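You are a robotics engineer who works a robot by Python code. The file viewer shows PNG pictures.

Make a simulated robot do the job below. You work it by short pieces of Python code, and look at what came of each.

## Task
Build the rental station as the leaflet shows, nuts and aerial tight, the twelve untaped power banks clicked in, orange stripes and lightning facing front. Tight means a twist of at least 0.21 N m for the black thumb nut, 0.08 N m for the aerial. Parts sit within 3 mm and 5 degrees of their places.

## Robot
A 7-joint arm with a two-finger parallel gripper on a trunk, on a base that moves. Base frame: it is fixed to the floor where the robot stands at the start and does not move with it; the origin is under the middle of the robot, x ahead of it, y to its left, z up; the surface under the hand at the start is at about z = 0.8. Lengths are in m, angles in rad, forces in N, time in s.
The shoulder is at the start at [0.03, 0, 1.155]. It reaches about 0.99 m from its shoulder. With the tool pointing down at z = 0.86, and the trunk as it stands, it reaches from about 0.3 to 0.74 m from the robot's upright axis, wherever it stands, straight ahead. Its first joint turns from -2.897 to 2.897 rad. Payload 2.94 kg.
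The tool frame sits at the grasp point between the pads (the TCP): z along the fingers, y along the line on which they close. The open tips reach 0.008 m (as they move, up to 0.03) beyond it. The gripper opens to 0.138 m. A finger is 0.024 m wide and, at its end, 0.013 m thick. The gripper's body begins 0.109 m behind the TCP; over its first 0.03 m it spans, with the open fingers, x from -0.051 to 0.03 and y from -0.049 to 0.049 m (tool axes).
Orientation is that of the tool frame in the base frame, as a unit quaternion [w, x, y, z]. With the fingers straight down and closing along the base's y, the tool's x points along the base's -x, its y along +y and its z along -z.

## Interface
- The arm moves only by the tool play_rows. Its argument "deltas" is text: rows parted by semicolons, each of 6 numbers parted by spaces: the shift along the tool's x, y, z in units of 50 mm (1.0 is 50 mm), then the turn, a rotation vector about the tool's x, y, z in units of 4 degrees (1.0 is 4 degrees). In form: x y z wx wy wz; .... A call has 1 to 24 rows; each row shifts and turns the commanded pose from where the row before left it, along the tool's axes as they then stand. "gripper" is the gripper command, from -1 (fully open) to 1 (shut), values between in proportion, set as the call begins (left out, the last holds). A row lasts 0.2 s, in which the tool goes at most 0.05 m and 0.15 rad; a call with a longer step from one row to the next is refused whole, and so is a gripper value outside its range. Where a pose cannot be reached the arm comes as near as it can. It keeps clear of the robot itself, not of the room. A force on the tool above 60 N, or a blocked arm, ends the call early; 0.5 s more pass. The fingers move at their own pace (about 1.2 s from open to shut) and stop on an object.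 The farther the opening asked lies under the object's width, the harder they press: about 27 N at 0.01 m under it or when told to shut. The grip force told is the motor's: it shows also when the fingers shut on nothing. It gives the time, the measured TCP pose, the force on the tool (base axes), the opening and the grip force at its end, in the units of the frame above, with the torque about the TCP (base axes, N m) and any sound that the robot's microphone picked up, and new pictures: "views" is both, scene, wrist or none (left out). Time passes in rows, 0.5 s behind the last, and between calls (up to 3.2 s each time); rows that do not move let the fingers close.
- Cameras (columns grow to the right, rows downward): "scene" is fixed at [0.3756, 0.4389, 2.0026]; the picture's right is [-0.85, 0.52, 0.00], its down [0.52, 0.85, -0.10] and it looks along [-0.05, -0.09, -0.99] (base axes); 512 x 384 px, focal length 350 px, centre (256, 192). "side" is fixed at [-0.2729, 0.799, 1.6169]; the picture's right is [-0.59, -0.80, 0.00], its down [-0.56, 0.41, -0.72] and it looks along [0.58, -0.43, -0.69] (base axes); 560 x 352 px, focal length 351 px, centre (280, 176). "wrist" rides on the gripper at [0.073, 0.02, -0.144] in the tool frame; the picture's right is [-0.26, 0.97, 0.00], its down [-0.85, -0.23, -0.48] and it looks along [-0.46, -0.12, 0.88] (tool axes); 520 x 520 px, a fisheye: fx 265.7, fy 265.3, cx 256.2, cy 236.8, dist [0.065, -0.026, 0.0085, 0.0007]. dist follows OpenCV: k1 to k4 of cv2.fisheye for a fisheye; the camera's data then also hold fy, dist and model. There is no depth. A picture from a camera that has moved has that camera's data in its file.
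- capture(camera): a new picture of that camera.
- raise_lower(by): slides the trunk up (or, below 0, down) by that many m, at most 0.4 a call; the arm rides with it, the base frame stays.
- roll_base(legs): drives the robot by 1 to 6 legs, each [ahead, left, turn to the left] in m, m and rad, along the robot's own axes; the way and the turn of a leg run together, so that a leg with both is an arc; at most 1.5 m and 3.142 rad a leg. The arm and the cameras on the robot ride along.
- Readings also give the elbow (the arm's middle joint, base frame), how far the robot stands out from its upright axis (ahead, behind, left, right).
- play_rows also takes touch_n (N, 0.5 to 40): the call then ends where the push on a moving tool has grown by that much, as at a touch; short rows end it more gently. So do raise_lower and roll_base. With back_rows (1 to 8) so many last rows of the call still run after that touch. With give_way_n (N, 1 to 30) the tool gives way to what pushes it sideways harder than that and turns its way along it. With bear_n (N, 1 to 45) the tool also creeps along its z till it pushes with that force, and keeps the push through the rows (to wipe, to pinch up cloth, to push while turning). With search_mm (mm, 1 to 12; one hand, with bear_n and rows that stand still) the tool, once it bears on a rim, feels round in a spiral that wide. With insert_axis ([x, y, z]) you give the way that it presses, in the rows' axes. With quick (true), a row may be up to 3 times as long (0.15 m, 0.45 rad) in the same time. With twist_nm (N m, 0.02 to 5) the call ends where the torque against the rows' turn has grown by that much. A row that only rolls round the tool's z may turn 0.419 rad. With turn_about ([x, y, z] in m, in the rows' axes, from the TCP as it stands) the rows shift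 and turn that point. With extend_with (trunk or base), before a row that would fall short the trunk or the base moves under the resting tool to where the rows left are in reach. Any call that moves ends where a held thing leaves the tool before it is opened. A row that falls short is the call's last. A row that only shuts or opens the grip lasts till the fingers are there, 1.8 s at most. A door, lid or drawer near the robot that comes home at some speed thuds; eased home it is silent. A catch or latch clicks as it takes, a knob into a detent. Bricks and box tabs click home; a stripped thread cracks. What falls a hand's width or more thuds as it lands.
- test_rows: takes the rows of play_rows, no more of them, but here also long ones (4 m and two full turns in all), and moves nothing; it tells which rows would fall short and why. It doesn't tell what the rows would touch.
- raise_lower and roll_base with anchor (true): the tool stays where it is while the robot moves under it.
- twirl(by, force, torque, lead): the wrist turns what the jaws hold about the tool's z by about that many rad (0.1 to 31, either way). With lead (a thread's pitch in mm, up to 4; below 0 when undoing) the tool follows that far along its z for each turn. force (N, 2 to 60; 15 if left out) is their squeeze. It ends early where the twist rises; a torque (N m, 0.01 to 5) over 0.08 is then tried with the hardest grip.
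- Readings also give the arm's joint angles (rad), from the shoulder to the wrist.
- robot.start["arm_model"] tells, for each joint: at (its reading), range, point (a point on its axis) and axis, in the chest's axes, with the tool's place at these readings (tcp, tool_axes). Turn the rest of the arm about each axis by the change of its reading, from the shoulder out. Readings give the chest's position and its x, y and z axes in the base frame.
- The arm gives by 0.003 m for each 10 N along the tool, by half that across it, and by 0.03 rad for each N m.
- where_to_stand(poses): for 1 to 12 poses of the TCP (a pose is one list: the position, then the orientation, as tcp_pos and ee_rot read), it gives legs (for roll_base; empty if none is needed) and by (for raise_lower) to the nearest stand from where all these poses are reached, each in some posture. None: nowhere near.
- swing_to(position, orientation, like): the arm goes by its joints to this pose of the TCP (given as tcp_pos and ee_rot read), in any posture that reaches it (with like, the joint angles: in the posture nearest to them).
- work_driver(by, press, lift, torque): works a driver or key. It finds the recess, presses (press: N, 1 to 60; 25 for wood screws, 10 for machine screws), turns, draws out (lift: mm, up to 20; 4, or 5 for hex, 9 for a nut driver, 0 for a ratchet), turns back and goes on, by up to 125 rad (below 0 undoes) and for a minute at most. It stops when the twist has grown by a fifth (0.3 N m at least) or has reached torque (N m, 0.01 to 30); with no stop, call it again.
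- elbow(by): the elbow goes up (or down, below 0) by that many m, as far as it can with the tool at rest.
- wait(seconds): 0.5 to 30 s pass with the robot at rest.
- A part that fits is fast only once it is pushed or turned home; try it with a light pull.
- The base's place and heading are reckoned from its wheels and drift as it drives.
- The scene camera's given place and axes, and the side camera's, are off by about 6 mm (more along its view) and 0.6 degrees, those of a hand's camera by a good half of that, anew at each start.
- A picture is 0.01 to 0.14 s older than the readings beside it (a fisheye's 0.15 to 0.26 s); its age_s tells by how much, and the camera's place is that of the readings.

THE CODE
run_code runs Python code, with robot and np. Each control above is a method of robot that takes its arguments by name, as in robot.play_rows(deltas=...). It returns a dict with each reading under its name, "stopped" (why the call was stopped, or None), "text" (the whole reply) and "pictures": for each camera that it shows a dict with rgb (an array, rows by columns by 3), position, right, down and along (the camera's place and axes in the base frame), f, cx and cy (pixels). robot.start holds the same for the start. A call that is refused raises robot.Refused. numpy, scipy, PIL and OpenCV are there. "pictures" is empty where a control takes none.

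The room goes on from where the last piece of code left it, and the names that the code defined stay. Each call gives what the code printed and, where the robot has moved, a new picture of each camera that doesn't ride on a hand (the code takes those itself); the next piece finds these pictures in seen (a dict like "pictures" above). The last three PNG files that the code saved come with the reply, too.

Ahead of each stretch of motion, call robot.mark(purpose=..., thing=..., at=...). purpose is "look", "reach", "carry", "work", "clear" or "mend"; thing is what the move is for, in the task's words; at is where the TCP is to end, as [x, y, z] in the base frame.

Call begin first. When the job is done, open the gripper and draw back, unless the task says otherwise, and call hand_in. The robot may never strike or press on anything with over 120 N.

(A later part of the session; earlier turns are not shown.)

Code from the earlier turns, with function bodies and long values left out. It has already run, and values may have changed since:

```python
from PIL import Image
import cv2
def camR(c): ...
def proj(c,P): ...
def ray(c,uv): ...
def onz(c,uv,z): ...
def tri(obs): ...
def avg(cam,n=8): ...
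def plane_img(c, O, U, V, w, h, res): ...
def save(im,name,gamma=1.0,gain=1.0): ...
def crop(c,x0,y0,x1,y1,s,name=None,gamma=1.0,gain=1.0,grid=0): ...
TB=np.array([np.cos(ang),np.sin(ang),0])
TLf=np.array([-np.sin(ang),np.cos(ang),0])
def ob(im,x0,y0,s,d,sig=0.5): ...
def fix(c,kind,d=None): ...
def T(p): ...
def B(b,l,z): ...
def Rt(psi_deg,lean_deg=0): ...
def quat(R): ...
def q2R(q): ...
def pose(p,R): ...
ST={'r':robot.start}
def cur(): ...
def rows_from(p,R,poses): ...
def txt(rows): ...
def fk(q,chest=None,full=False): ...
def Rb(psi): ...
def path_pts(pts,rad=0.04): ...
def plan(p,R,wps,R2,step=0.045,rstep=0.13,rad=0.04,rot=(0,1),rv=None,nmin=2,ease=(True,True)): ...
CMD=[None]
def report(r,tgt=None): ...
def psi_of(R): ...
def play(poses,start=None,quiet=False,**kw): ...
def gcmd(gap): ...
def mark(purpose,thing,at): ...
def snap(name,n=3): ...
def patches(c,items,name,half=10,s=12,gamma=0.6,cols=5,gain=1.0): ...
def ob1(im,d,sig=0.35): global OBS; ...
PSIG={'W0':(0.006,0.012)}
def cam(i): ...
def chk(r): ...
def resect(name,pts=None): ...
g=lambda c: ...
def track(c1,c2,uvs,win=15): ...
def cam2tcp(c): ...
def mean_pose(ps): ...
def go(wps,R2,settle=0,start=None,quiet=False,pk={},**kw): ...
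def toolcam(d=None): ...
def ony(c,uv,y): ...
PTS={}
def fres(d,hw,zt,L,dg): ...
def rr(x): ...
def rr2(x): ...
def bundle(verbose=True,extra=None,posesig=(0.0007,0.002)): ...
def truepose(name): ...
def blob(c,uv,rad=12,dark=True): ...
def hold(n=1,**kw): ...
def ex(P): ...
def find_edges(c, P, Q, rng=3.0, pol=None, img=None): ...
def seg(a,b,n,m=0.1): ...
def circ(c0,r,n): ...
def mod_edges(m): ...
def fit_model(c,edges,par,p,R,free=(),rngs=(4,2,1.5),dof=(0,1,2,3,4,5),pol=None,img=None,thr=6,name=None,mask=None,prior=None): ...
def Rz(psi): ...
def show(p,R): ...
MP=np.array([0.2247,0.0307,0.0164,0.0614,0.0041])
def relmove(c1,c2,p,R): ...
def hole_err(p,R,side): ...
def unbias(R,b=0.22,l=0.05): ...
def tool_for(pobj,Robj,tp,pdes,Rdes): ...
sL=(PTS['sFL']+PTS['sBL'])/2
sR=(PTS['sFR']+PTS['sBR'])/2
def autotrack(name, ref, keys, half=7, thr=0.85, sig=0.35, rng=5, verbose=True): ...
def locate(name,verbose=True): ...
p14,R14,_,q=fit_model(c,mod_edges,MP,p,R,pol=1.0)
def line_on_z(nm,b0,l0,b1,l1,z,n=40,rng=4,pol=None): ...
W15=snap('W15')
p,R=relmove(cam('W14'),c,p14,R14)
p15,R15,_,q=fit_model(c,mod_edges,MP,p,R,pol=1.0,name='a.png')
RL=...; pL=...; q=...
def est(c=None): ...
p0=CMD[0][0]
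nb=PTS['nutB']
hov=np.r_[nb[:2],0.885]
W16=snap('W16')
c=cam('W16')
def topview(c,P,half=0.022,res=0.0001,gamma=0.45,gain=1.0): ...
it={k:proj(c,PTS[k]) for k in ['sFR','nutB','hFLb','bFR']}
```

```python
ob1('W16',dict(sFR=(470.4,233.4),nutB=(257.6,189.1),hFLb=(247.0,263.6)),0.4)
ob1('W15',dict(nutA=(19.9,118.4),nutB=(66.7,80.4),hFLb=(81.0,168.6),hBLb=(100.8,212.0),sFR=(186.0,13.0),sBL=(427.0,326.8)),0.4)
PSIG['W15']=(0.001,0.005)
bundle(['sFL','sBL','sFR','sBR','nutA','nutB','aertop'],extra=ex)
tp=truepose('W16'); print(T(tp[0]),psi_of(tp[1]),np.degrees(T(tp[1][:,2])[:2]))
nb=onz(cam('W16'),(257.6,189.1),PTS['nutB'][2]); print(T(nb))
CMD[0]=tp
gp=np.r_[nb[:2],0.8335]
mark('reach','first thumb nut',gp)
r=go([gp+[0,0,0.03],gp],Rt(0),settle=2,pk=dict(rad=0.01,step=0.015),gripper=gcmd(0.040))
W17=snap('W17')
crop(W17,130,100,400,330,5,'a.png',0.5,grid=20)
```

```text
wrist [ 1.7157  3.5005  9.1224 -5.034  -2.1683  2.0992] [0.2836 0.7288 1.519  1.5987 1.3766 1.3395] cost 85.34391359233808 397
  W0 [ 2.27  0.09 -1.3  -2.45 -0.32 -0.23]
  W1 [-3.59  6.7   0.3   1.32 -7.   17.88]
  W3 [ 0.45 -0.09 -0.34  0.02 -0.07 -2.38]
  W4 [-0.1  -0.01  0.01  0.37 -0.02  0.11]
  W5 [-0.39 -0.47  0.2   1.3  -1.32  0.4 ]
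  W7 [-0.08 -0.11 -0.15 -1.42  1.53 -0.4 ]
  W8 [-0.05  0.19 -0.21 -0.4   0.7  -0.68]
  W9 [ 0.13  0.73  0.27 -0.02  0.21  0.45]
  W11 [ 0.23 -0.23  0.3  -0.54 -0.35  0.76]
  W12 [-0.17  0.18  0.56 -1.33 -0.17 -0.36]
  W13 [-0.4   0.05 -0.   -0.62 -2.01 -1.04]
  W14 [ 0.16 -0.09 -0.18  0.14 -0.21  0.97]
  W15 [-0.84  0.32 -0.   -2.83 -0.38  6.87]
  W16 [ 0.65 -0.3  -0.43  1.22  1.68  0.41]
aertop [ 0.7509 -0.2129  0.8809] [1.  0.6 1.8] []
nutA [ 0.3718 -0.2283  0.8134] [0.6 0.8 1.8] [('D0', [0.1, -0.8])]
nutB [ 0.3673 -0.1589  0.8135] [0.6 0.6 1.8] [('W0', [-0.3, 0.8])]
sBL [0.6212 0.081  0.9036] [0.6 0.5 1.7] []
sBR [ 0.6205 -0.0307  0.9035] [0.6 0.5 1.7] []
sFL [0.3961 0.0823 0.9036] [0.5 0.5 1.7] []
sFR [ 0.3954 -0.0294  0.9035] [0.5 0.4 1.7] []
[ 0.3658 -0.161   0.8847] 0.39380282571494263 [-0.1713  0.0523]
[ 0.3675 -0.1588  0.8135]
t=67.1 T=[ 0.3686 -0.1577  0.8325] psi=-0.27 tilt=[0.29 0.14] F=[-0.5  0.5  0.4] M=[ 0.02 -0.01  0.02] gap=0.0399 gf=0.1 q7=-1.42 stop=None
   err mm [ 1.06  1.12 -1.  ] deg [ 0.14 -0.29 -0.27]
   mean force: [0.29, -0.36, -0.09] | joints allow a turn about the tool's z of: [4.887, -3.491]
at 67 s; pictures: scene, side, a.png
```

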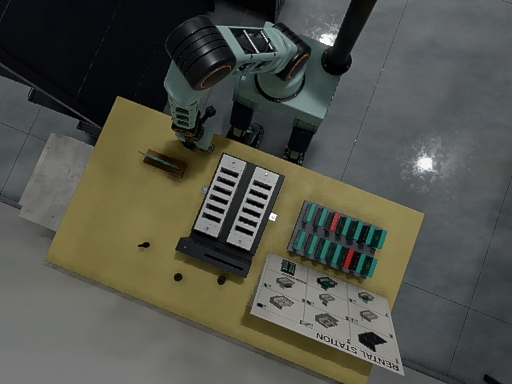

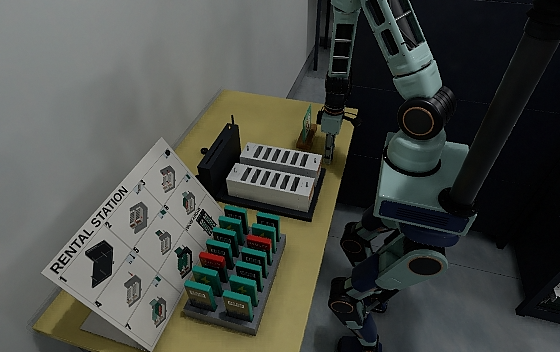

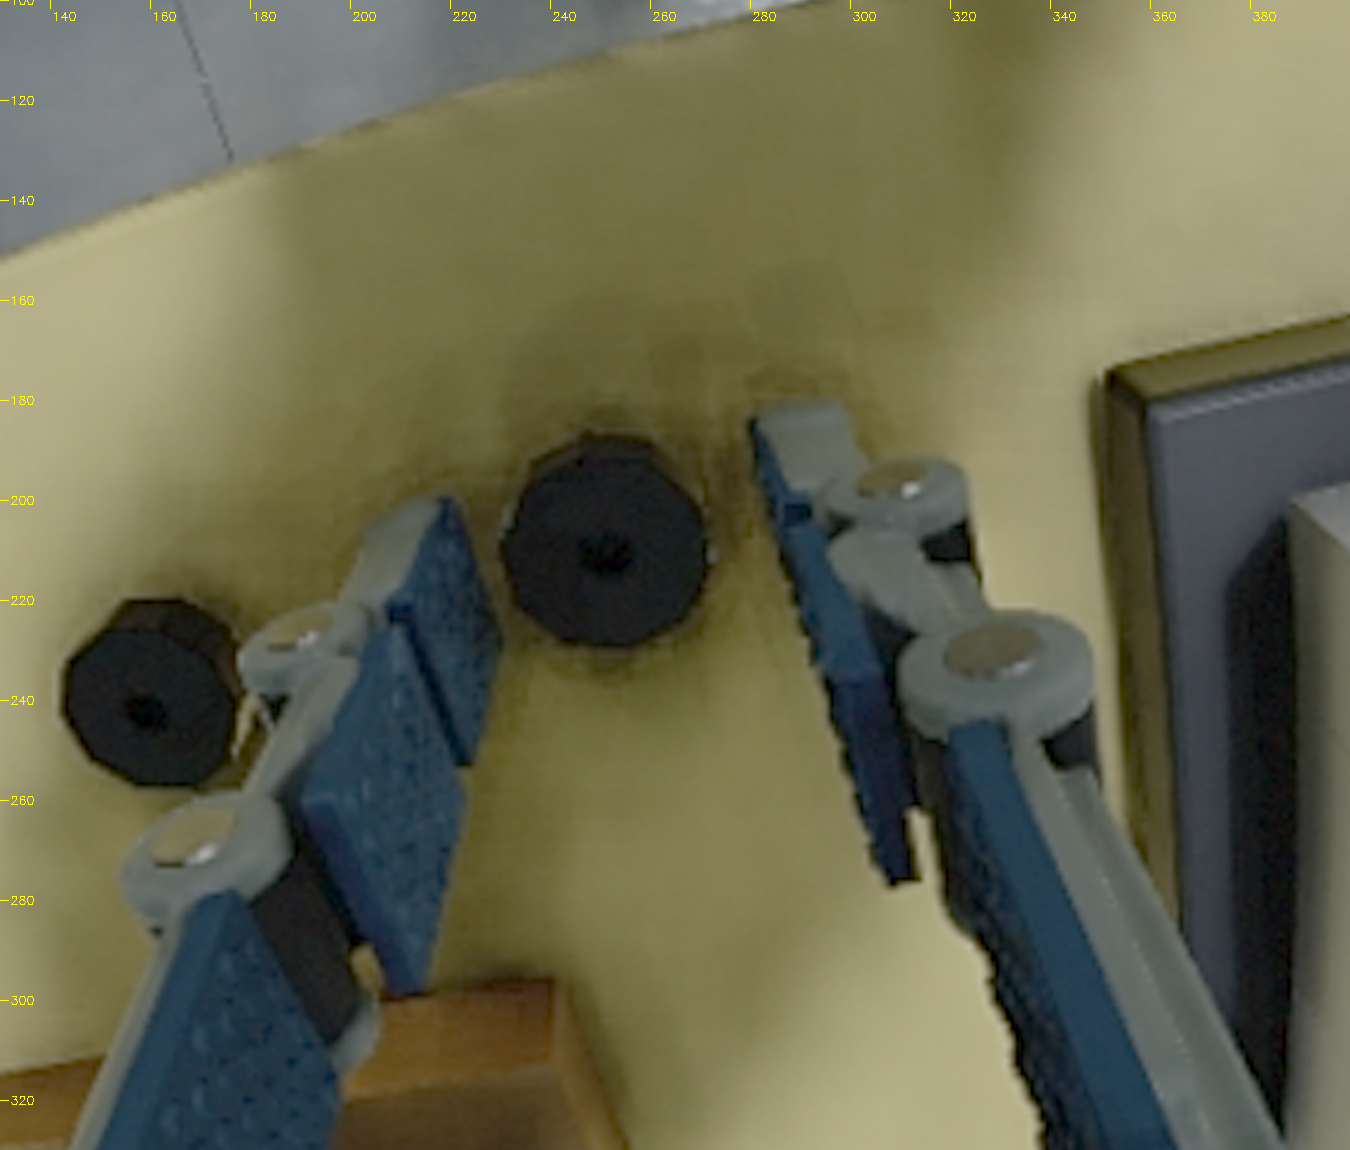

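```python
tc=toolcam()
def onzt(uv,z):
    d=ray(tc,uv); return tc['position']+d*((z-tc['position'][2])/d[2])
for k,uv,y in [('L1',(280.2,184),.02),('R1',(219.5,199.3),-.02),('R2',(230.2,228.5),-.02)]: print(k,ony(tc,uv,y),onzt(uv,0.030))
def nut_edges(par):
    a=circ((0,0,0),par[0],40); b=circ((0,0,0),par[1],16); return np.vstack([a[0],b[0]]),np.vstack([a[1],b[1]])
def nutfit(c,uv0):
    return blob(c,uv0,8)
u=nutfit(W17,(251,210.3)); print(u,onzt(u,0.019))
ob1('W17',dict(nutB=u,nutA=blob(W17,(159,242),8),hFLb=(240.8,295.8)),0.4); locate('W17')
tp=truepose('W17'); print(T(tp[0]),psi_of(tp[1]),np.degrees(T(tp[1][:,2])[:2]),tp[1].T@(PTS['nutB']-tp[0]))
```

```text
L1 [ 0.0518  0.02   -0.0957] [0.0109 0.0209 0.03  ]
R1 [ 0.0126 -0.02    0.0259] [ 0.0113 -0.021   0.03  ]
R2 [-0.0102 -0.02    0.0267] [-0.0117 -0.0208  0.03  ]
[250.9456 211.2393] [ 0.0016 -0.0015  0.019 ]
W17 [-0.38  0.23 -0.19  0.27 -0.24 -0.25] n 3 rms 1.06
[ 0.3684 -0.1573  0.8328] -0.22948376448226782 [0.2565 0.1627] [ 0.0012 -0.0017  0.0193]
at 67 s; pictures: none, as the robot has not moved
```

```python
off=onzt((251.0,210.5),0.0193); print(off)
gp=tp[0]+tp[1]@np.array([off[0],off[1],0]); gp[2]=0.8332
r=play([(gp,Rt(0))],start=tp,quiet=True)
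r=hold(1,gripper=1.0)
W18=snap('W18')
crop(W18,190,160,320,260,8,'a.png',0.45,grid=10)
if abs(r['finger_gap']-0.025)<0.004:
    s_=PTS['sFR']; tgt=np.r_[s_[:2],0.9036+0.0332+0.008]; p0=CMD[0][0]
    mark('carry','first thumb nut',np.r_[s_[:2],0.935])
    r=go([np.r_[p0[:2],0.965],np.r_[tgt[:2],0.965],tgt],Rt(0),settle=2,pk=dict(rad=[0.04,0.02],step=0.035))
    W19=snap('W19')
    crop(W19,0,0,520,400,2.5,'b.png',0.7,grid=20)
    crop(W19,190,160,320,260,8,'c.png',0.45,grid=10)
```

```text
[ 0.002  -0.0013  0.0193]
t=68.5 T=[ 0.3669 -0.1588  0.833 ] psi=-0.27 tilt=[-0.22  0.07] F=[0.7 0.4 0.3] M=[ 0.02  0.01 -0.01] gap=0.0270 gf=26.4 q7=-1.41 stop=None
   err mm [ 0.47 -0.14 -0.2 ] deg [ 0.07  0.22 -0.27]
   mean force: [-0.22, -0.07, -0.04] | joints allow a turn about the tool's z of: [4.887, -3.491]
t=71.0 T=[ 0.3966 -0.0296  0.9459] psi=-0.27 tilt=[-0.22  0.07] F=[-0.1 -0.7  0.2] M=[ 0.01 -0.05  0.  ] gap=0.0270 gf=27.2 q7=-0.40 stop=None
   err mm [ 1.18 -0.21  1.1 ] deg [ 0.07  0.22 -0.27]
   mean force: [0.25, -0.09, -0.72] | joints allow a turn about the tool's z of: [4.363, -2.793]
at 71 s; pictures: scene, side, a.png, b.png, c.png
```

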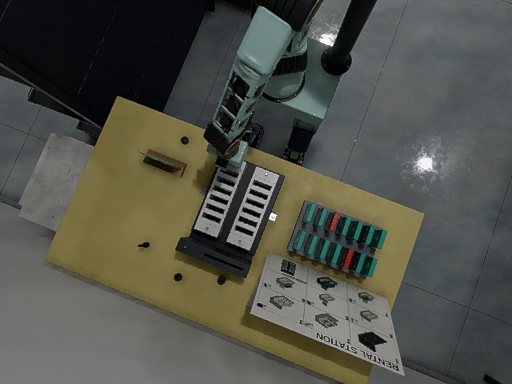

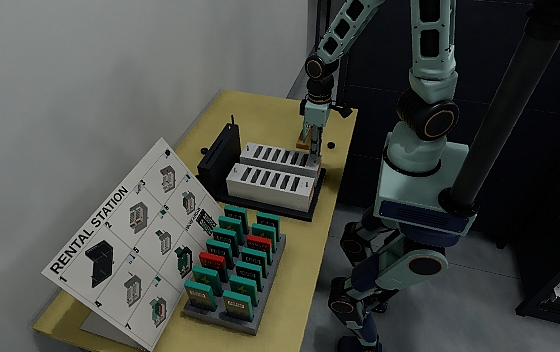

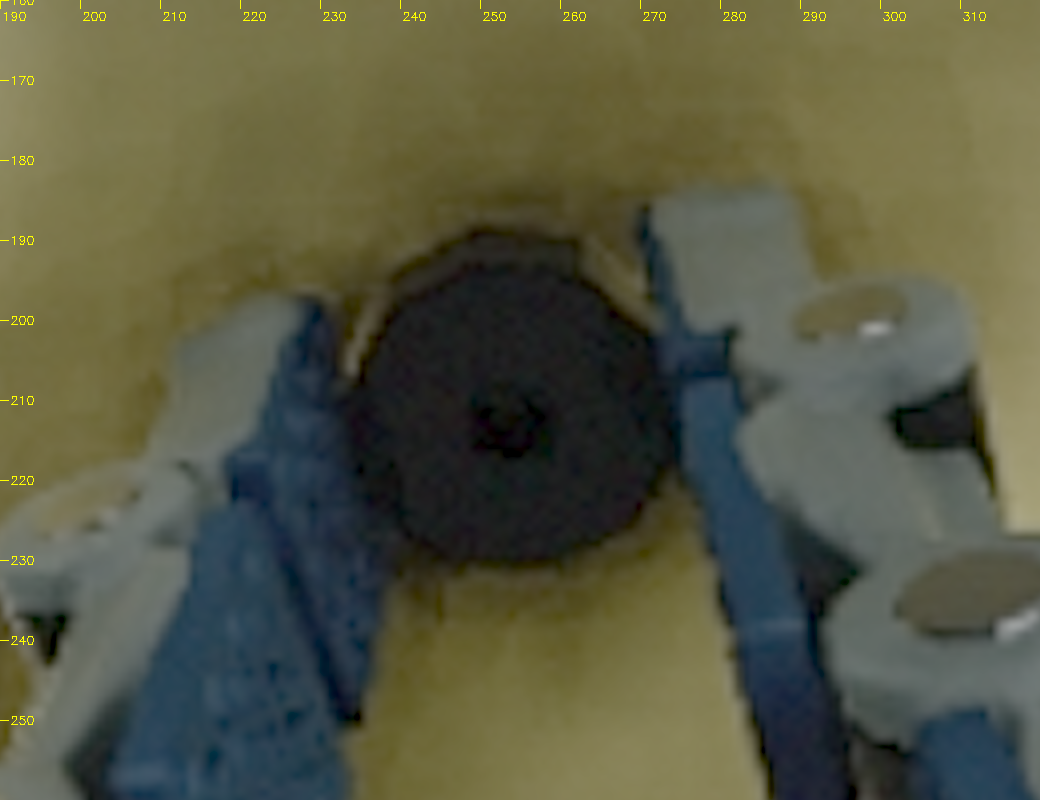

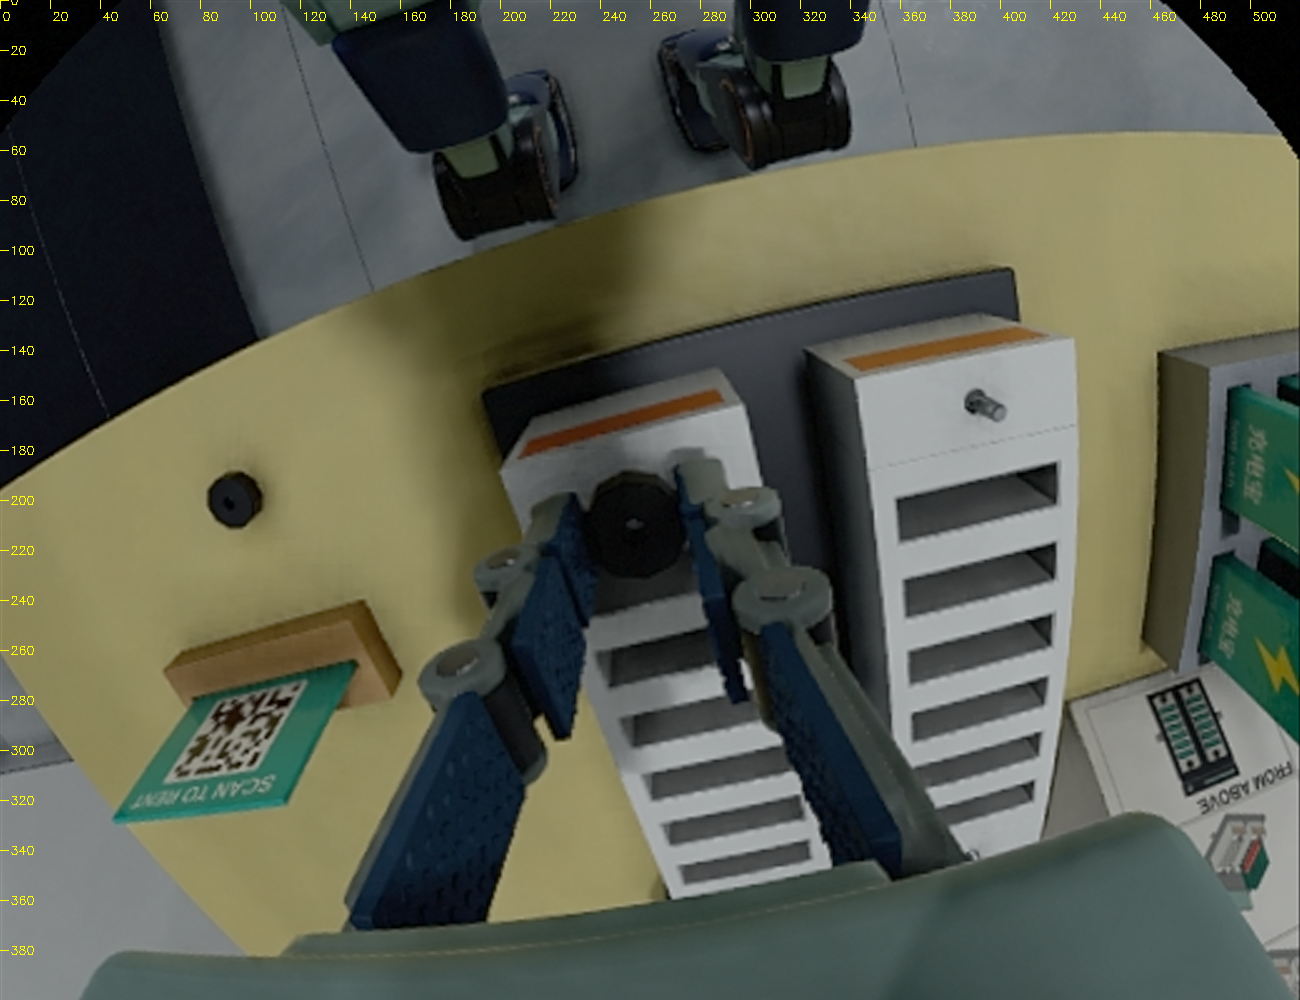

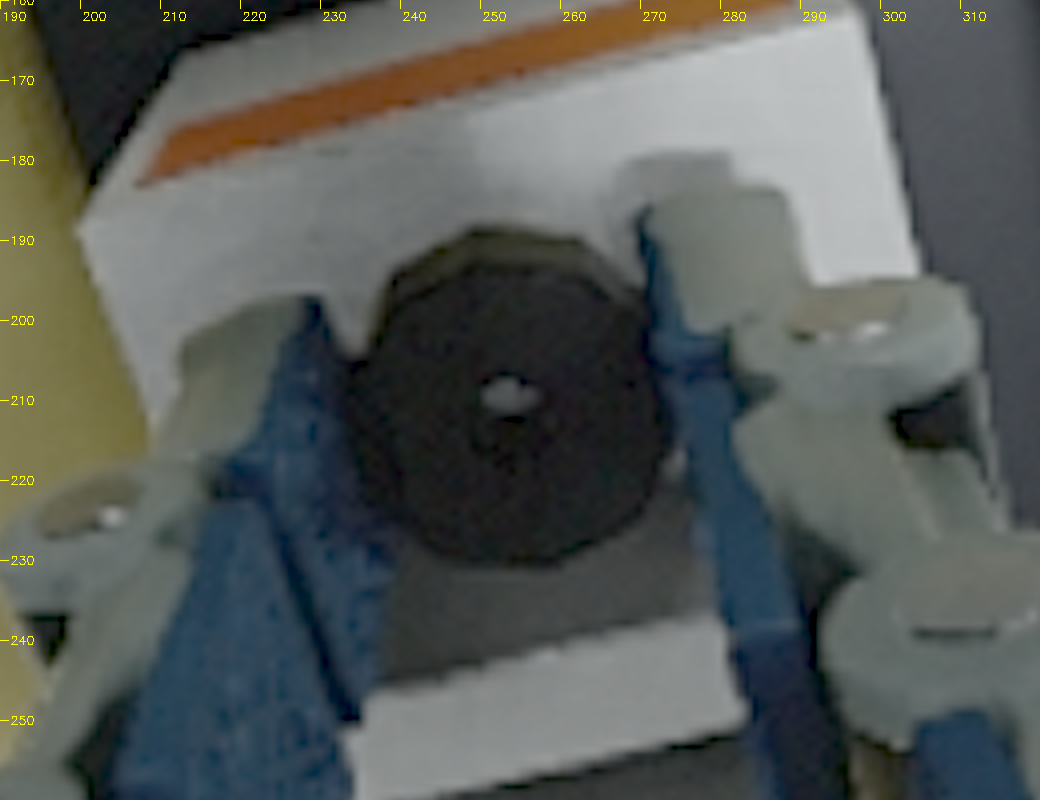

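```python
c=cam('W19')
it={k:proj(c,PTS[k]) for k in ['sFL','nutA','hFLb','hBLb','rkFRb','rkFRt','rkBRt','signTR']}
it['signTL']=(287/2.5,803/2.5); it['pFR']=(486/2.5,400/2.5); it['pFL']=(1013/2.5,272/2.5)
patches(W19,it,'a.png',cols=6)
print(onzt((253.6,212.4),0.0197))
```

```text
[ 0.0001 -0.0002  0.0197]
at 71 s; pictures: a.png
```

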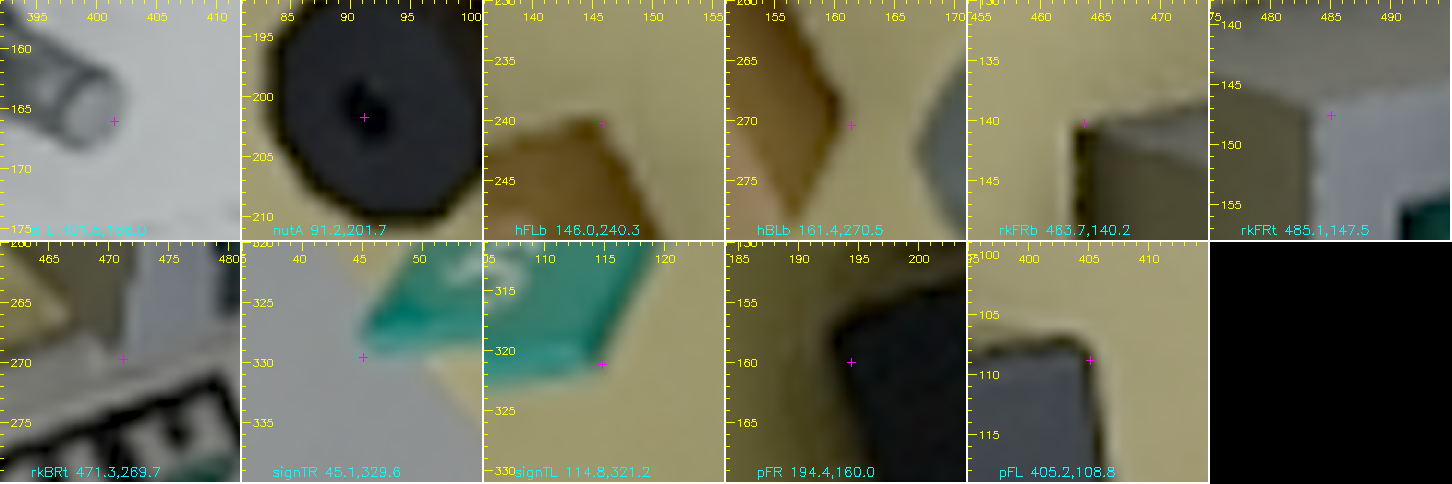

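```python
ob1('W19',dict(sFL=(399.7,165.3),nutA=(91.2,201.2),hFLb=(145.5,239.7),hBLb=(160.8,269.6),rkFRb=(462.8,140.4),rkFRt=(483.5,146.6),signTR=(45.0,328.5),signTL=(114.6,320.6)),0.35)
ob1('W11',dict(signTL=(232/3,626/3)),0.5); ob1('W12',dict(signTL=(186/3,657/3)),0.5)
bundle(['sFL','sBL','sFR','sBR','nutA','signTL','signTR'],extra=ex)
tp=truepose('W19'); print(T(tp[0]),psi_of(tp[1]),np.degrees(T(tp[1][:,2])[:2]),'stud in tool',tp[1].T@(PTS['sFR']-tp[0]))
c=cam('W19')
pR,RR,_,q=fit_model(c,mod_edges,MP,np.r_[sR[:2],0.8875],Rz(-0.2),pol=1.0,dof=(0,1,2,5),mask=lambda uv:(uv[:,1]>255)&(uv[:,1]<352)&(uv[:,0]<280+(uv[:,1]-255)*0.5)); print('right',show(pR,RR),q)
pL,RL,_,q=fit_model(c,mod_edges,MP,np.r_[sL[:2],0.8875],Rz(-0.5),pol=1.0,dof=(0,1,2,5),mask=lambda uv:(uv[:,1]<310),name='a.png'); print('left',show(pL,RL),q)
hole_err(pR,RR,'R'); hole_err(pL,RL,'L')
for nm in ('W15','W16'):
    c=cam(nm); p,R,_,q=fit_model(c,mod_edges,MP,np.r_[sR[:2],0.8875],Rz(-0.2),pol=1.0,dof=(0,1,2,5),mask=(lambda uv:(uv[:,1]<325)&(uv[:,0]>412)) if nm=='W16' else None); print(nm,show(p,R),q)
```

```text
wrist [ 1.7012  3.4259  9.1194 -5.536  -2.069   2.115 ] [0.2765 0.7256 1.5186 1.5334 1.3293 1.263 ] cost 93.71714158423038 420
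  W0 [ 2.14 -0.13 -1.14 -2.38 -0.12 -0.08]
  W1 [-3.53  6.55  0.5   1.47 -7.15 17.91]
  W3 [ 0.43 -0.16 -0.28  0.15 -0.1  -2.29]
  W4 [-0.1  -0.02  0.01  0.52 -0.14  0.11]
  W5 [-0.4  -0.47  0.22  1.38 -1.34  0.37]
  W7 [-0.06 -0.13 -0.11 -1.21  1.47 -0.32]
  W8 [-0.05  0.17 -0.12 -0.37  0.61 -0.59]
  W9 [0.09 0.68 0.28 0.04 0.11 0.48]
  W11 [ 0.23 -0.37  0.48 -0.51 -0.31  0.82]
  W12 [-0.22  0.05  0.63 -1.48 -0.27 -0.2 ]
  W13 [-0.43 -0.06  0.09 -0.7  -2.12 -0.92]
  W14 [ 0.13 -0.2  -0.08  0.07 -0.32  1.09]
  W15 [-0.85  0.23  0.11 -2.91 -0.59  6.93]
  W16 [ 0.66 -0.37 -0.33  1.24  1.53  0.46]
  W17 [-0.32  0.24 -0.    0.24 -0.16 -0.38]
  W19 [ 0.49  0.52 -0.93 -0.69  1.03 -0.33]
nutA [ 0.372  -0.2279  0.8135] [0.6 0.6 1.8] [('D0', [0.0, -0.8])]
sBL [0.6212 0.0809 0.9035] [0.6 0.5 1.7] []
sBR [ 0.6205 -0.0307  0.9034] [0.6 0.5 1.7] []
sFL [0.3961 0.0822 0.9033] [0.5 0.4 1.7] []
sFR [ 0.3954 -0.0294  0.9034] [0.5 0.4 1.7] []
signTL [ 0.478  -0.2032  0.9099] [1.1 0.7 1.9] [('W11', [1.0, -0.1])]
signTR [ 0.4746 -0.3198  0.9132] [0.7 0.5 1.7] []
[ 0.3961 -0.0294  0.9456] -0.22117987231328584 [-0.1583 -0.0065] stud in tool [ 0.0006 -0.0001  0.0422]
right [ 0.5062 -0.03    0.8888] yaw 0.18 tilt(b,l of up) [0. 0.] (118, 0.08)
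left [0.5074 0.0802 0.8884] yaw -0.49 tilt(b,l of up) [0. 0.] (178, 0.1)
sFR top [ -1.52  -0.95 -14.54] bottom [ -1.52  -0.95 -82.54]
sBR top [ -1.95   1.05 -14.52] bottom [ -1.95   1.05 -82.52]
sFL top [ -1.06  -1.08 -14.93] bottom [ -1.06  -1.08 -82.93]
sBL top [ -1.5   -1.72 -15.09] bottom [ -1.5   -1.72 -83.09]
W15 [ 0.5076 -0.0301  0.8877] yaw -0.36 tilt(b,l of up) [0. 0.] (213, 0.24)
W16 [ 0.5073 -0.031   0.8874] yaw -0.08 tilt(b,l of up) [0. 0.] (104, 0.16)
at 71 s; pictures: a.png
```

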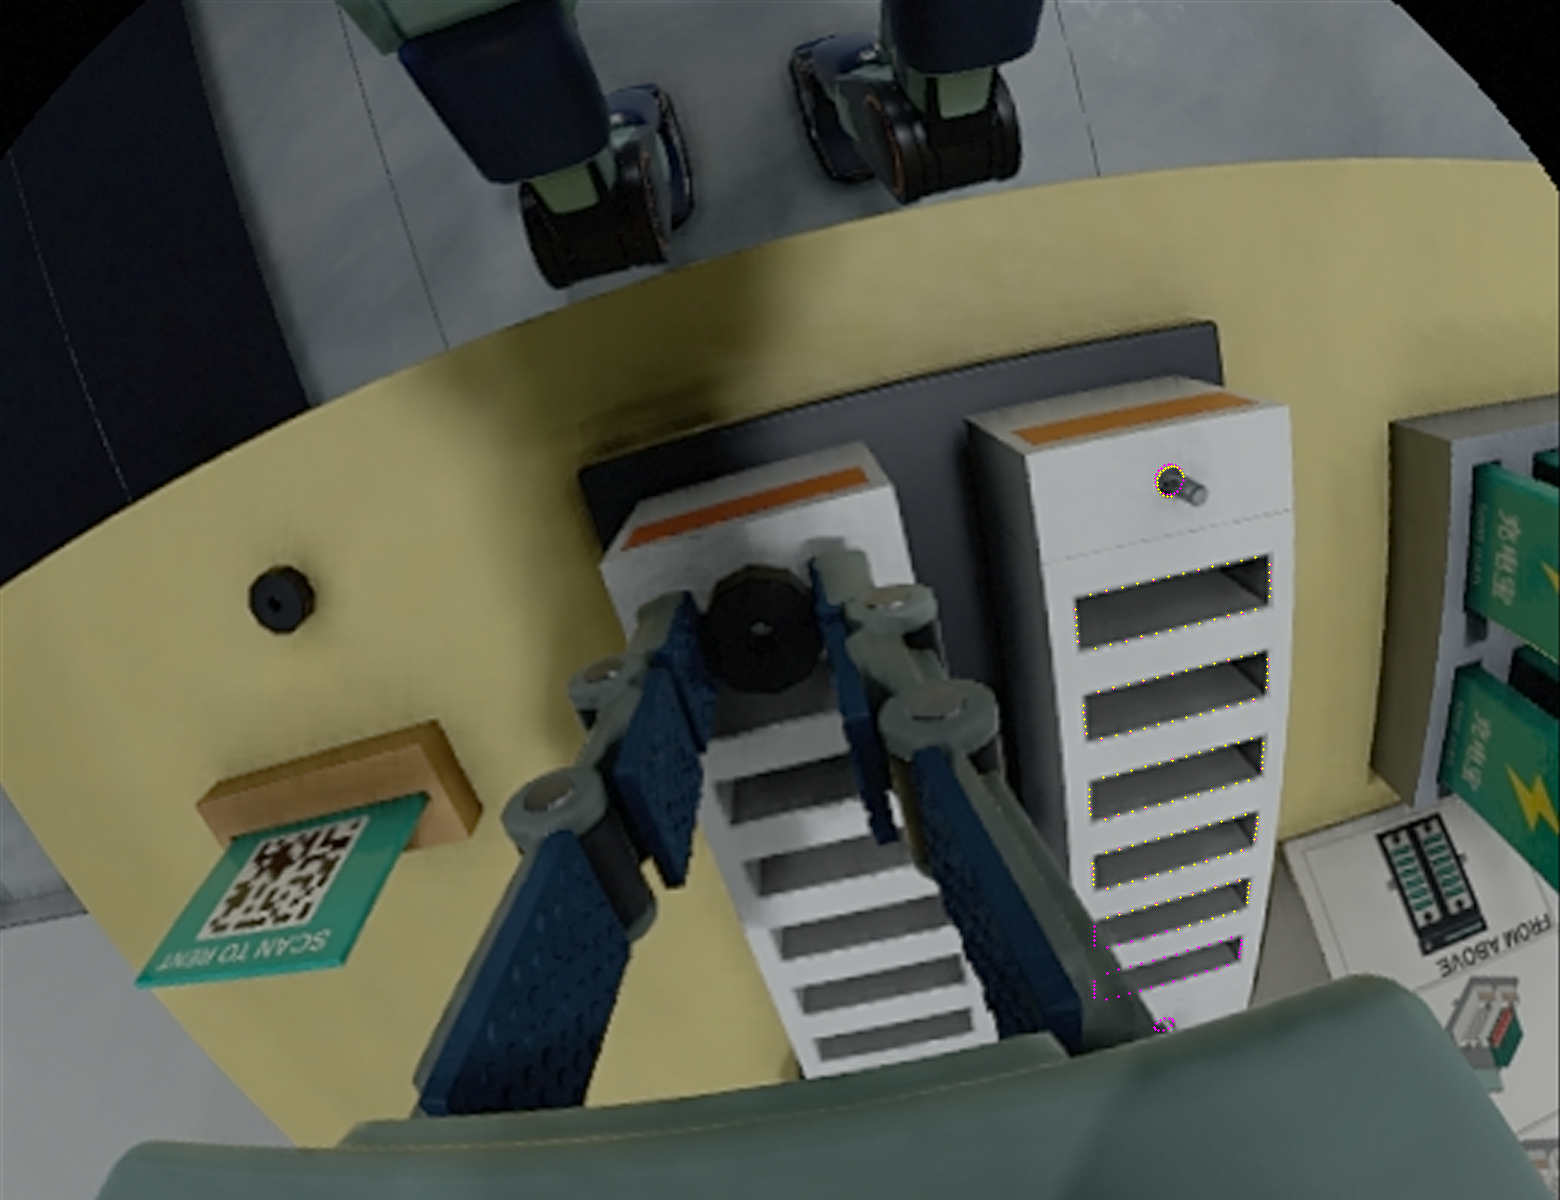

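```python
s_=PTS['sFR']; pa=np.r_[s_[:2],tp[0][2]]; Ra=tp[1]
poses=[(pa-[0,0,dz],Ra) for dz in np.arange(0.002,0.0221,0.002)]
mark('carry','first thumb nut',np.r_[s_[:2],0.935])
r=play(poses,start=tp,touch_n=3)
W20=snap('W20'); crop(W20,190,160,320,260,8,'a.png',0.45,grid=10)
```

```text
t=73.4 T=[ 0.3959 -0.0295  0.928 ] psi=-0.27 tilt=[-0.22  0.07] F=[-0.4  1.  -0.7] M=[0.04 0.02 0.02] gap=0.0272 gf=27.3 q7=-0.49 stop=stopped in row 10: the force on the tool changed by as much as was asked; the commanded pose now lies on the row's line, as far along as the tool got
   err mm [ 0.53 -0.06  4.44] deg [ 0.08  0.06 -0.05]
   joints allow a turn about the tool's z of: [4.363, -2.793] | stopped in row 10: the force on the tool changed by as much as was asked; the commanded pose now lies on the row's line, as far along as the tool got
at 73 s; pictures: scene, side, a.png
```

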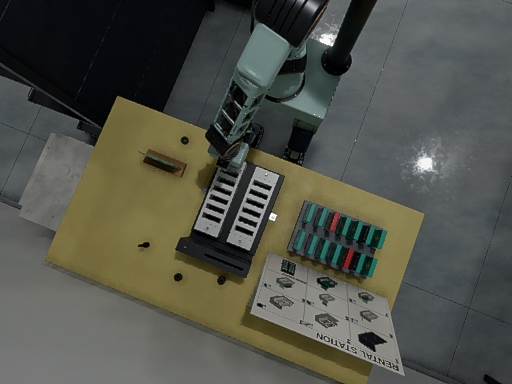

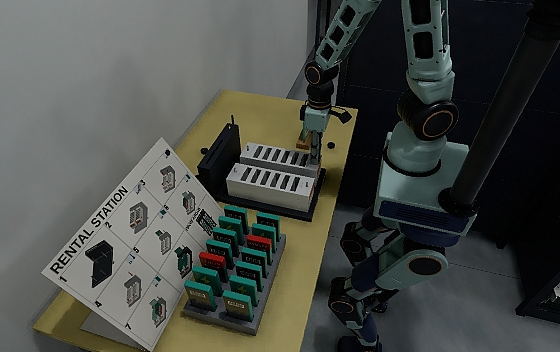

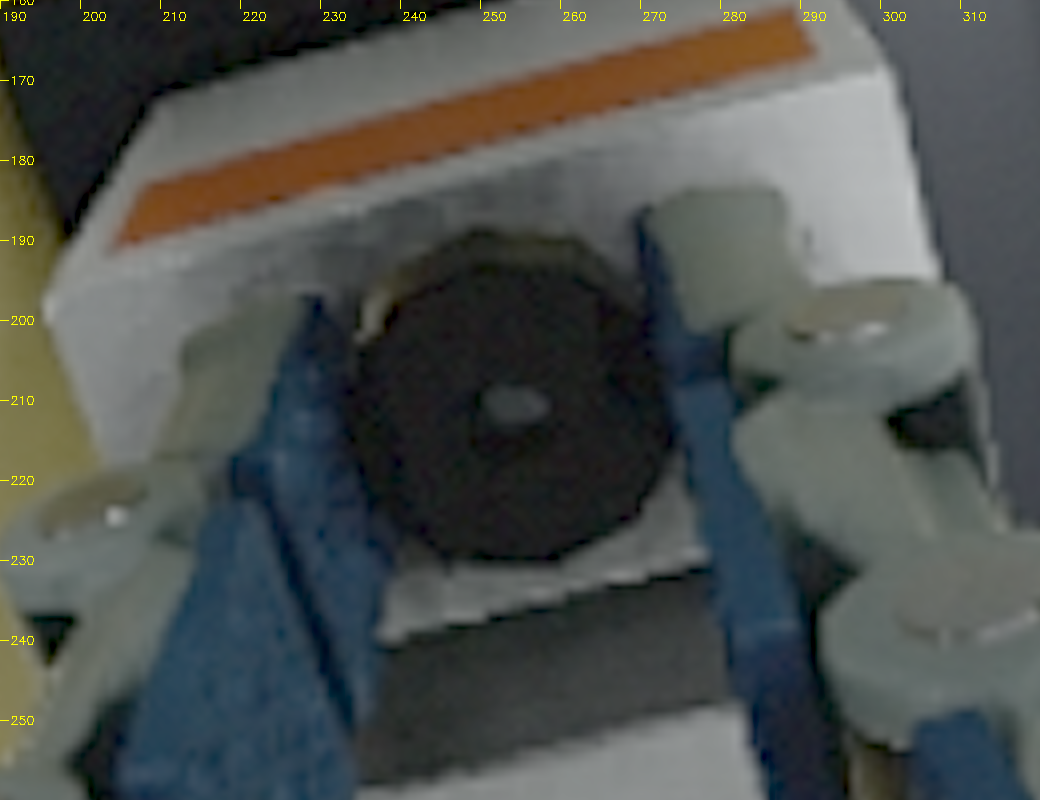

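```python
mark('work','first thumb nut',np.r_[s_[:2],0.921])
r=robot.twirl(by=31,force=15,torque=0.3,lead=1.0); ST['r']=r; report(r)
W21=snap('W21'); crop(W21,0,0,520,400,2.5,'a.png',0.6,grid=20); crop(W21,190,160,320,260,8,'b.png',0.45,grid=10)
```

```text
t=140.9 T=[ 0.3931 -0.0283  0.9236] psi=129.23 tilt=[0.24 0.09] F=[-0.8 -0.3 -0.5] M=[-0.02  0.02  0.02] gap=0.0400 gf=0.1 q7=2.97 stop=None
   mean force: [0.11, -0.22, -0.07] | fingers rolled: 22.864 | strokes: 8
at 141 s; pictures: scene, side, a.png, b.png
```

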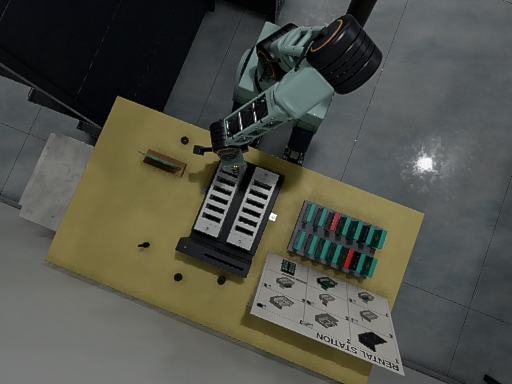

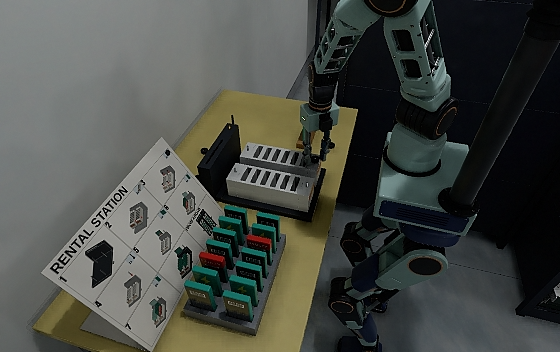

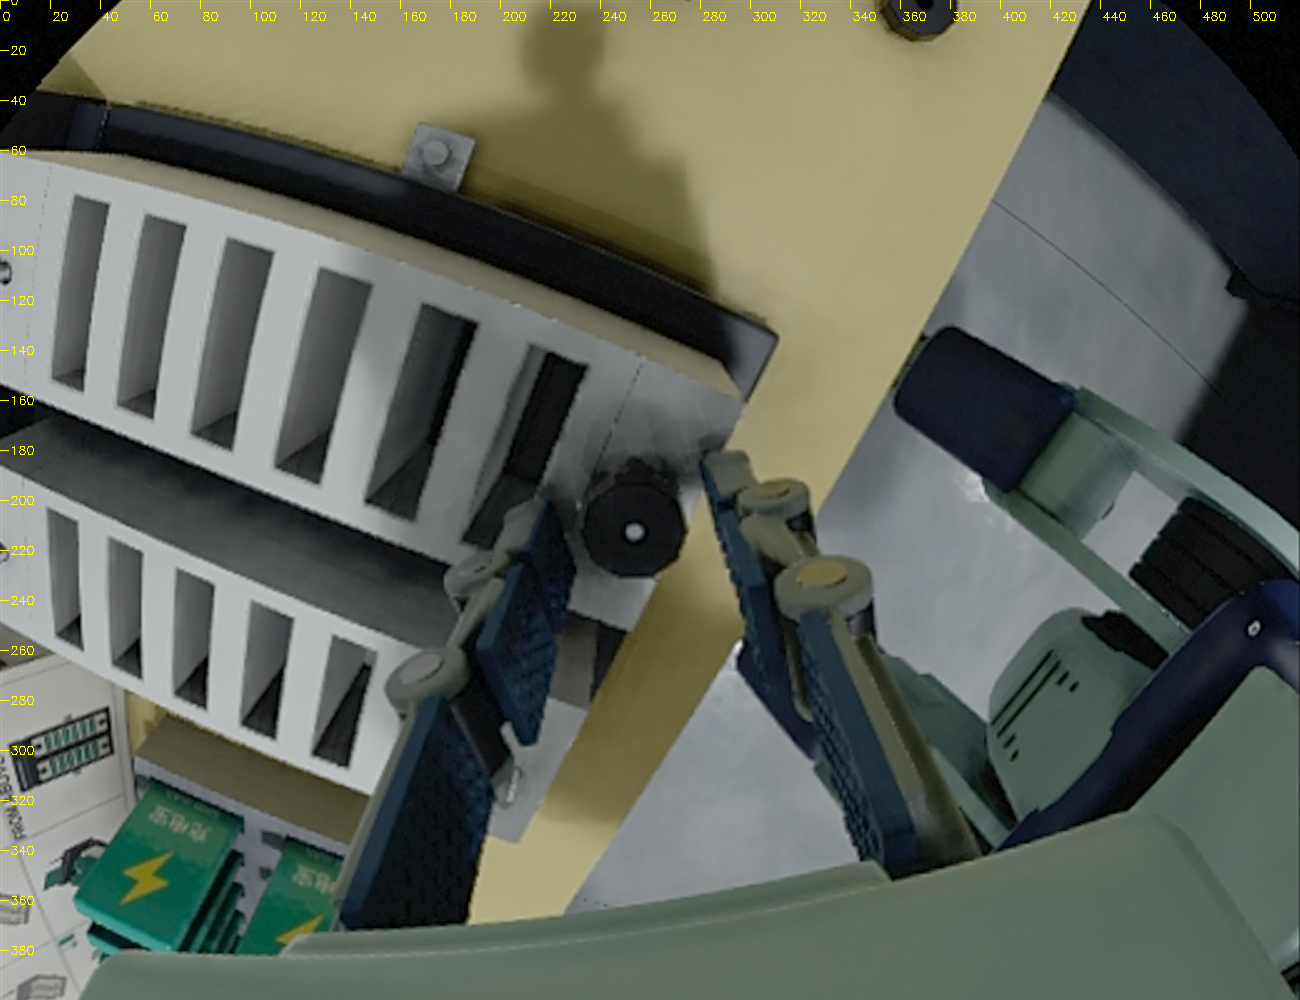

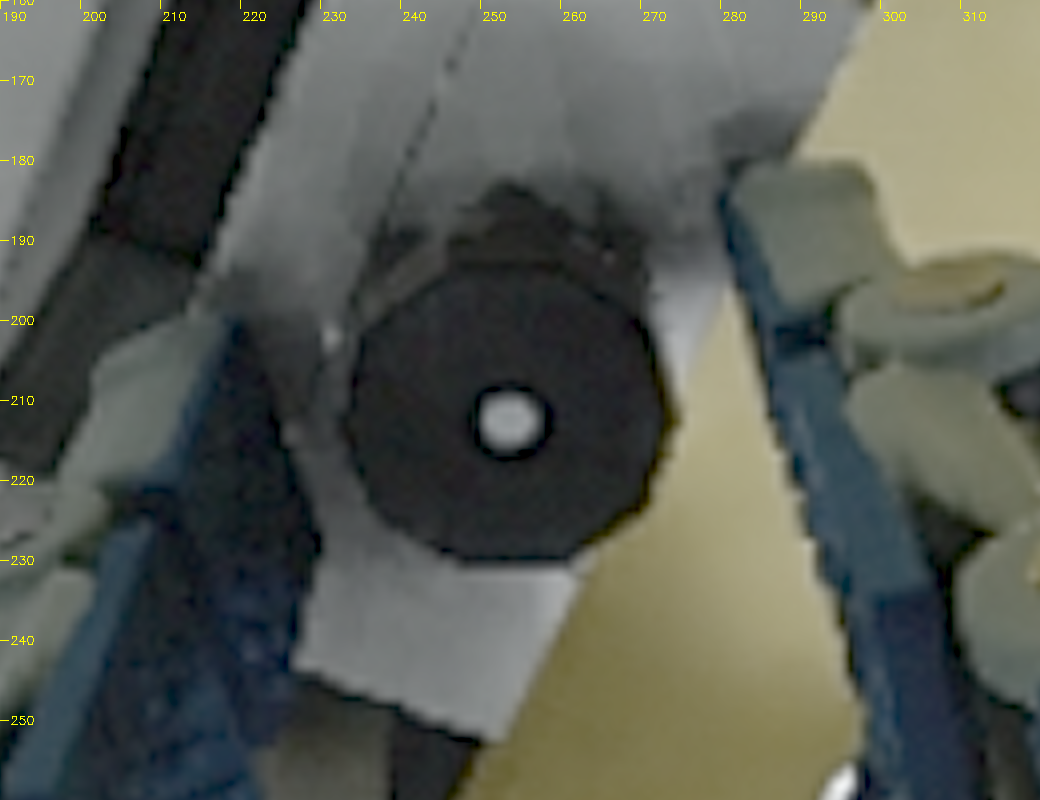

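```python
print(ST['r']['text'])
r=robot.twirl(by=31,force=15,torque=0.3,lead=1.0); ST['r']=r; report(r)
W22=snap('W22'); crop(W22,0,0,520,400,2.5,'a.png',0.6,grid=20); crop(W22,190,160,320,260,8,'b.png',0.45,grid=10)
```

```text
time_s: 140.9
tcp_pos: [0.3306, 0.2145, 0.9236]
ee_rot: [-0.002, 0.993, -0.119, 0.001]
wrist_force: [-0.5, -0.7, -0.5]
mean force: [0.11, -0.22, -0.07]
wrist_torque: [-0.03, 0.0, 0.02]
finger_gap: 0.04
gripper_force: 0.1
joint angles: [-0.977, 0.497, -1.26, 2.552, 0.899, 0.625, 2.974]
elbow: [0.1163, 0.2757, 1.4653]
trunk travel left (down, up): [-0.375, 0.078]
robot x, y, heading: [0.0676, 0.0779, 0.63]
stands out: [0.352, 0.283, 0.283, 0.283]
chest position: [0.066, 0.0755, 1.1566]
chest axes: [[0.8078, 0.5895, 0.0], [-0.5895, 0.8078, 0.0], [0.0, 0.0, 1.0]]
fingers rolled: 22.864
strokes: 8
t=171.6 T=[ 0.3938 -0.0294  0.9221] psi=-59.94 tilt=[-0.15  0.17] F=[-0.3  0.7 -0.3] M=[ 0.01  0.   -0.01] gap=0.0400 gf=0.1 q7=0.62 stop=the twist at the wrist rose to the torque asked for
   mean force: [0.28, 0.16, -0.08] | fingers rolled: 4.328 | strokes: 4 | stopped: the twist at the wrist rose to the torque asked for
at 172 s; pictures: scene, side, a.png, b.png
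```

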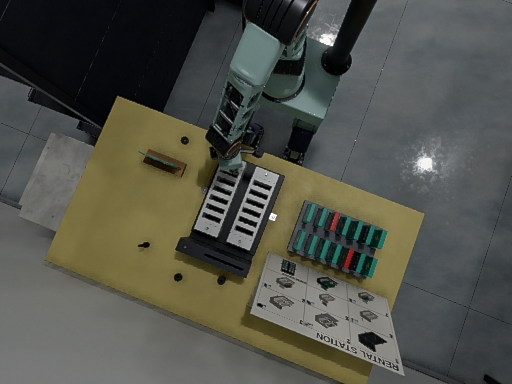

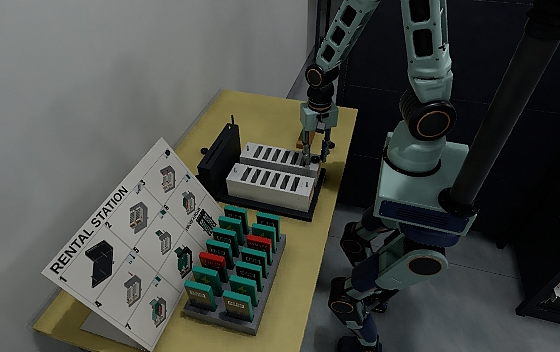

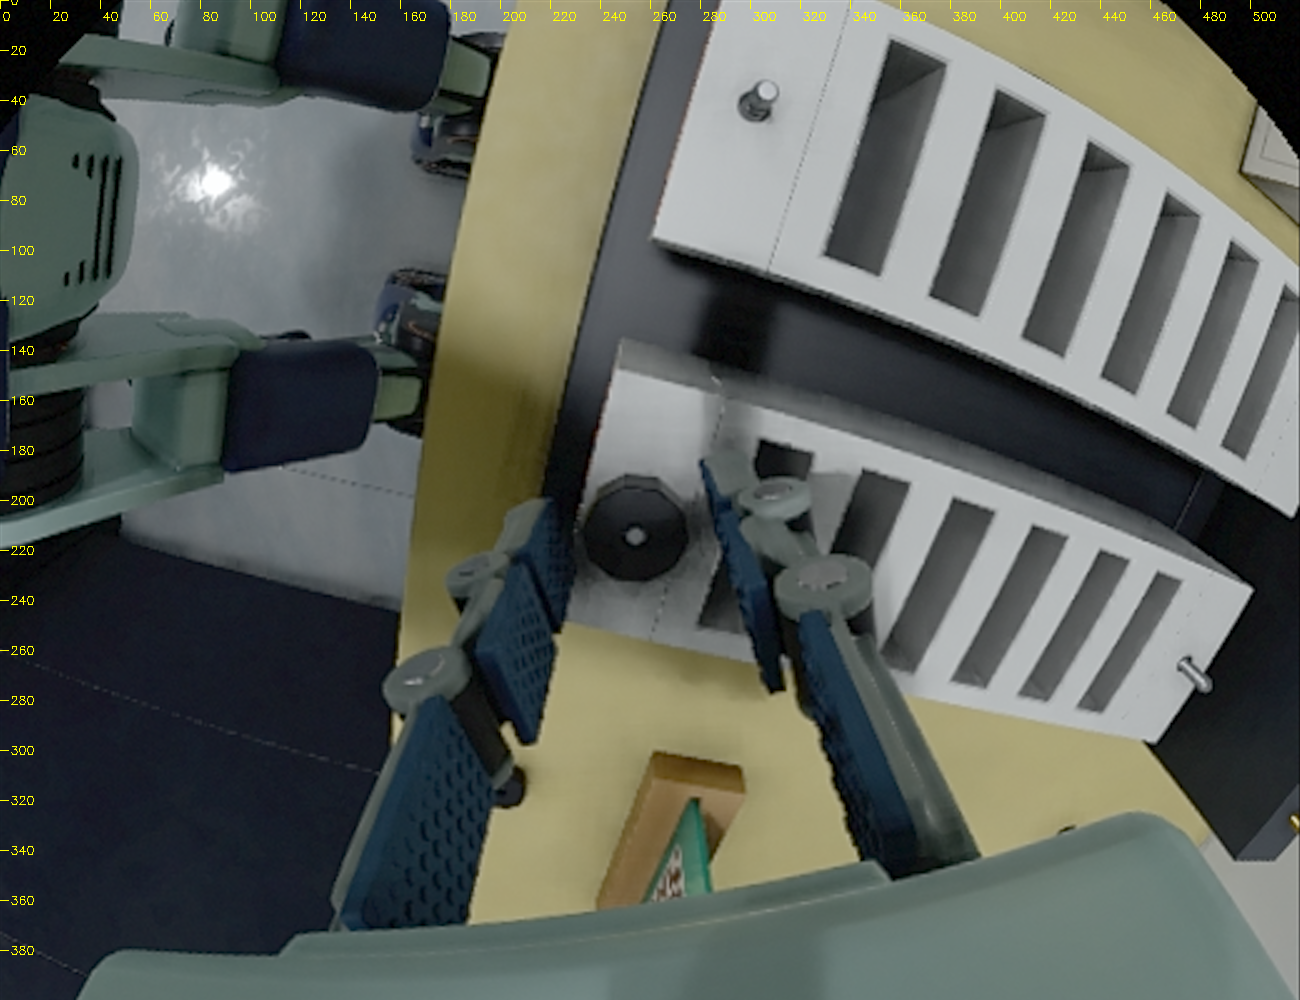

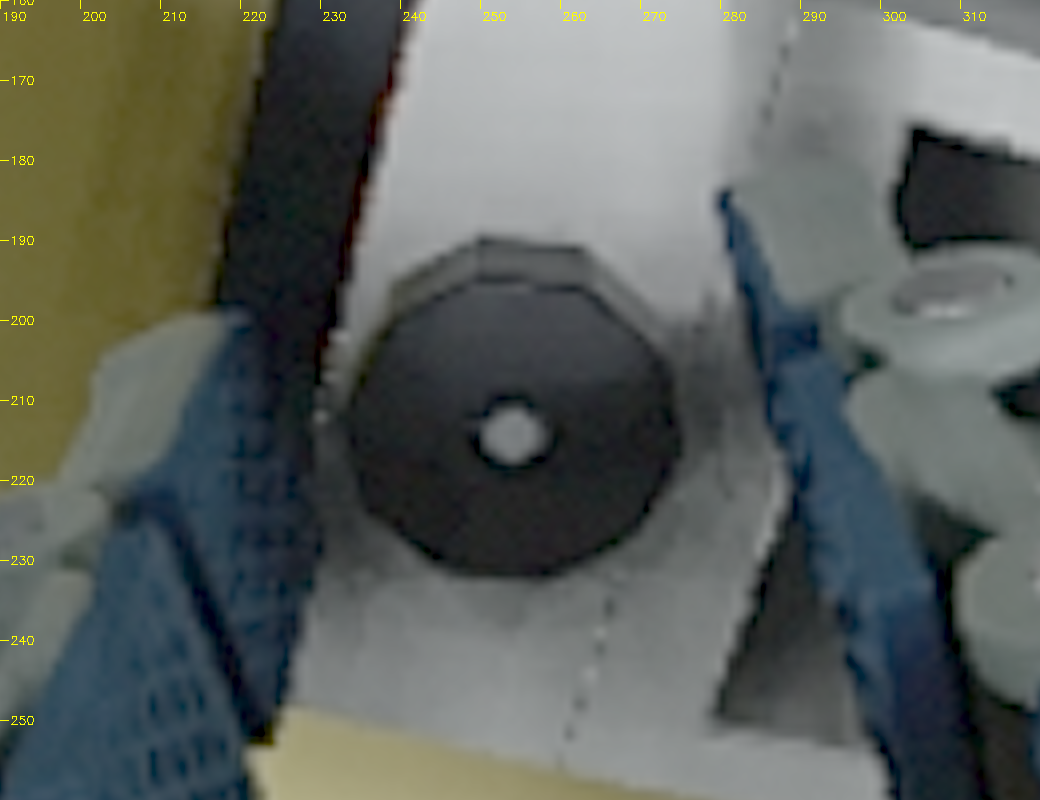

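```python
c=cam('W21'); it={k:proj(c,PTS[k]) for k in ['sFR','sFL','nutA','rkFRb','rkFRt','rkBRt']}; it['tabR']=(174,61); it['pFR']=(311,136)
patches(W21,it,'a.png',cols=6)
c=cam('W22'); it={k:proj(c,PTS[k]) for k in ['sFR','sFL','sBR','hFLb','hBLb','wFR']}
patches(W22,it,'b.png',cols=6)
```

```text
at 172 s; pictures: a.png, b.png
```

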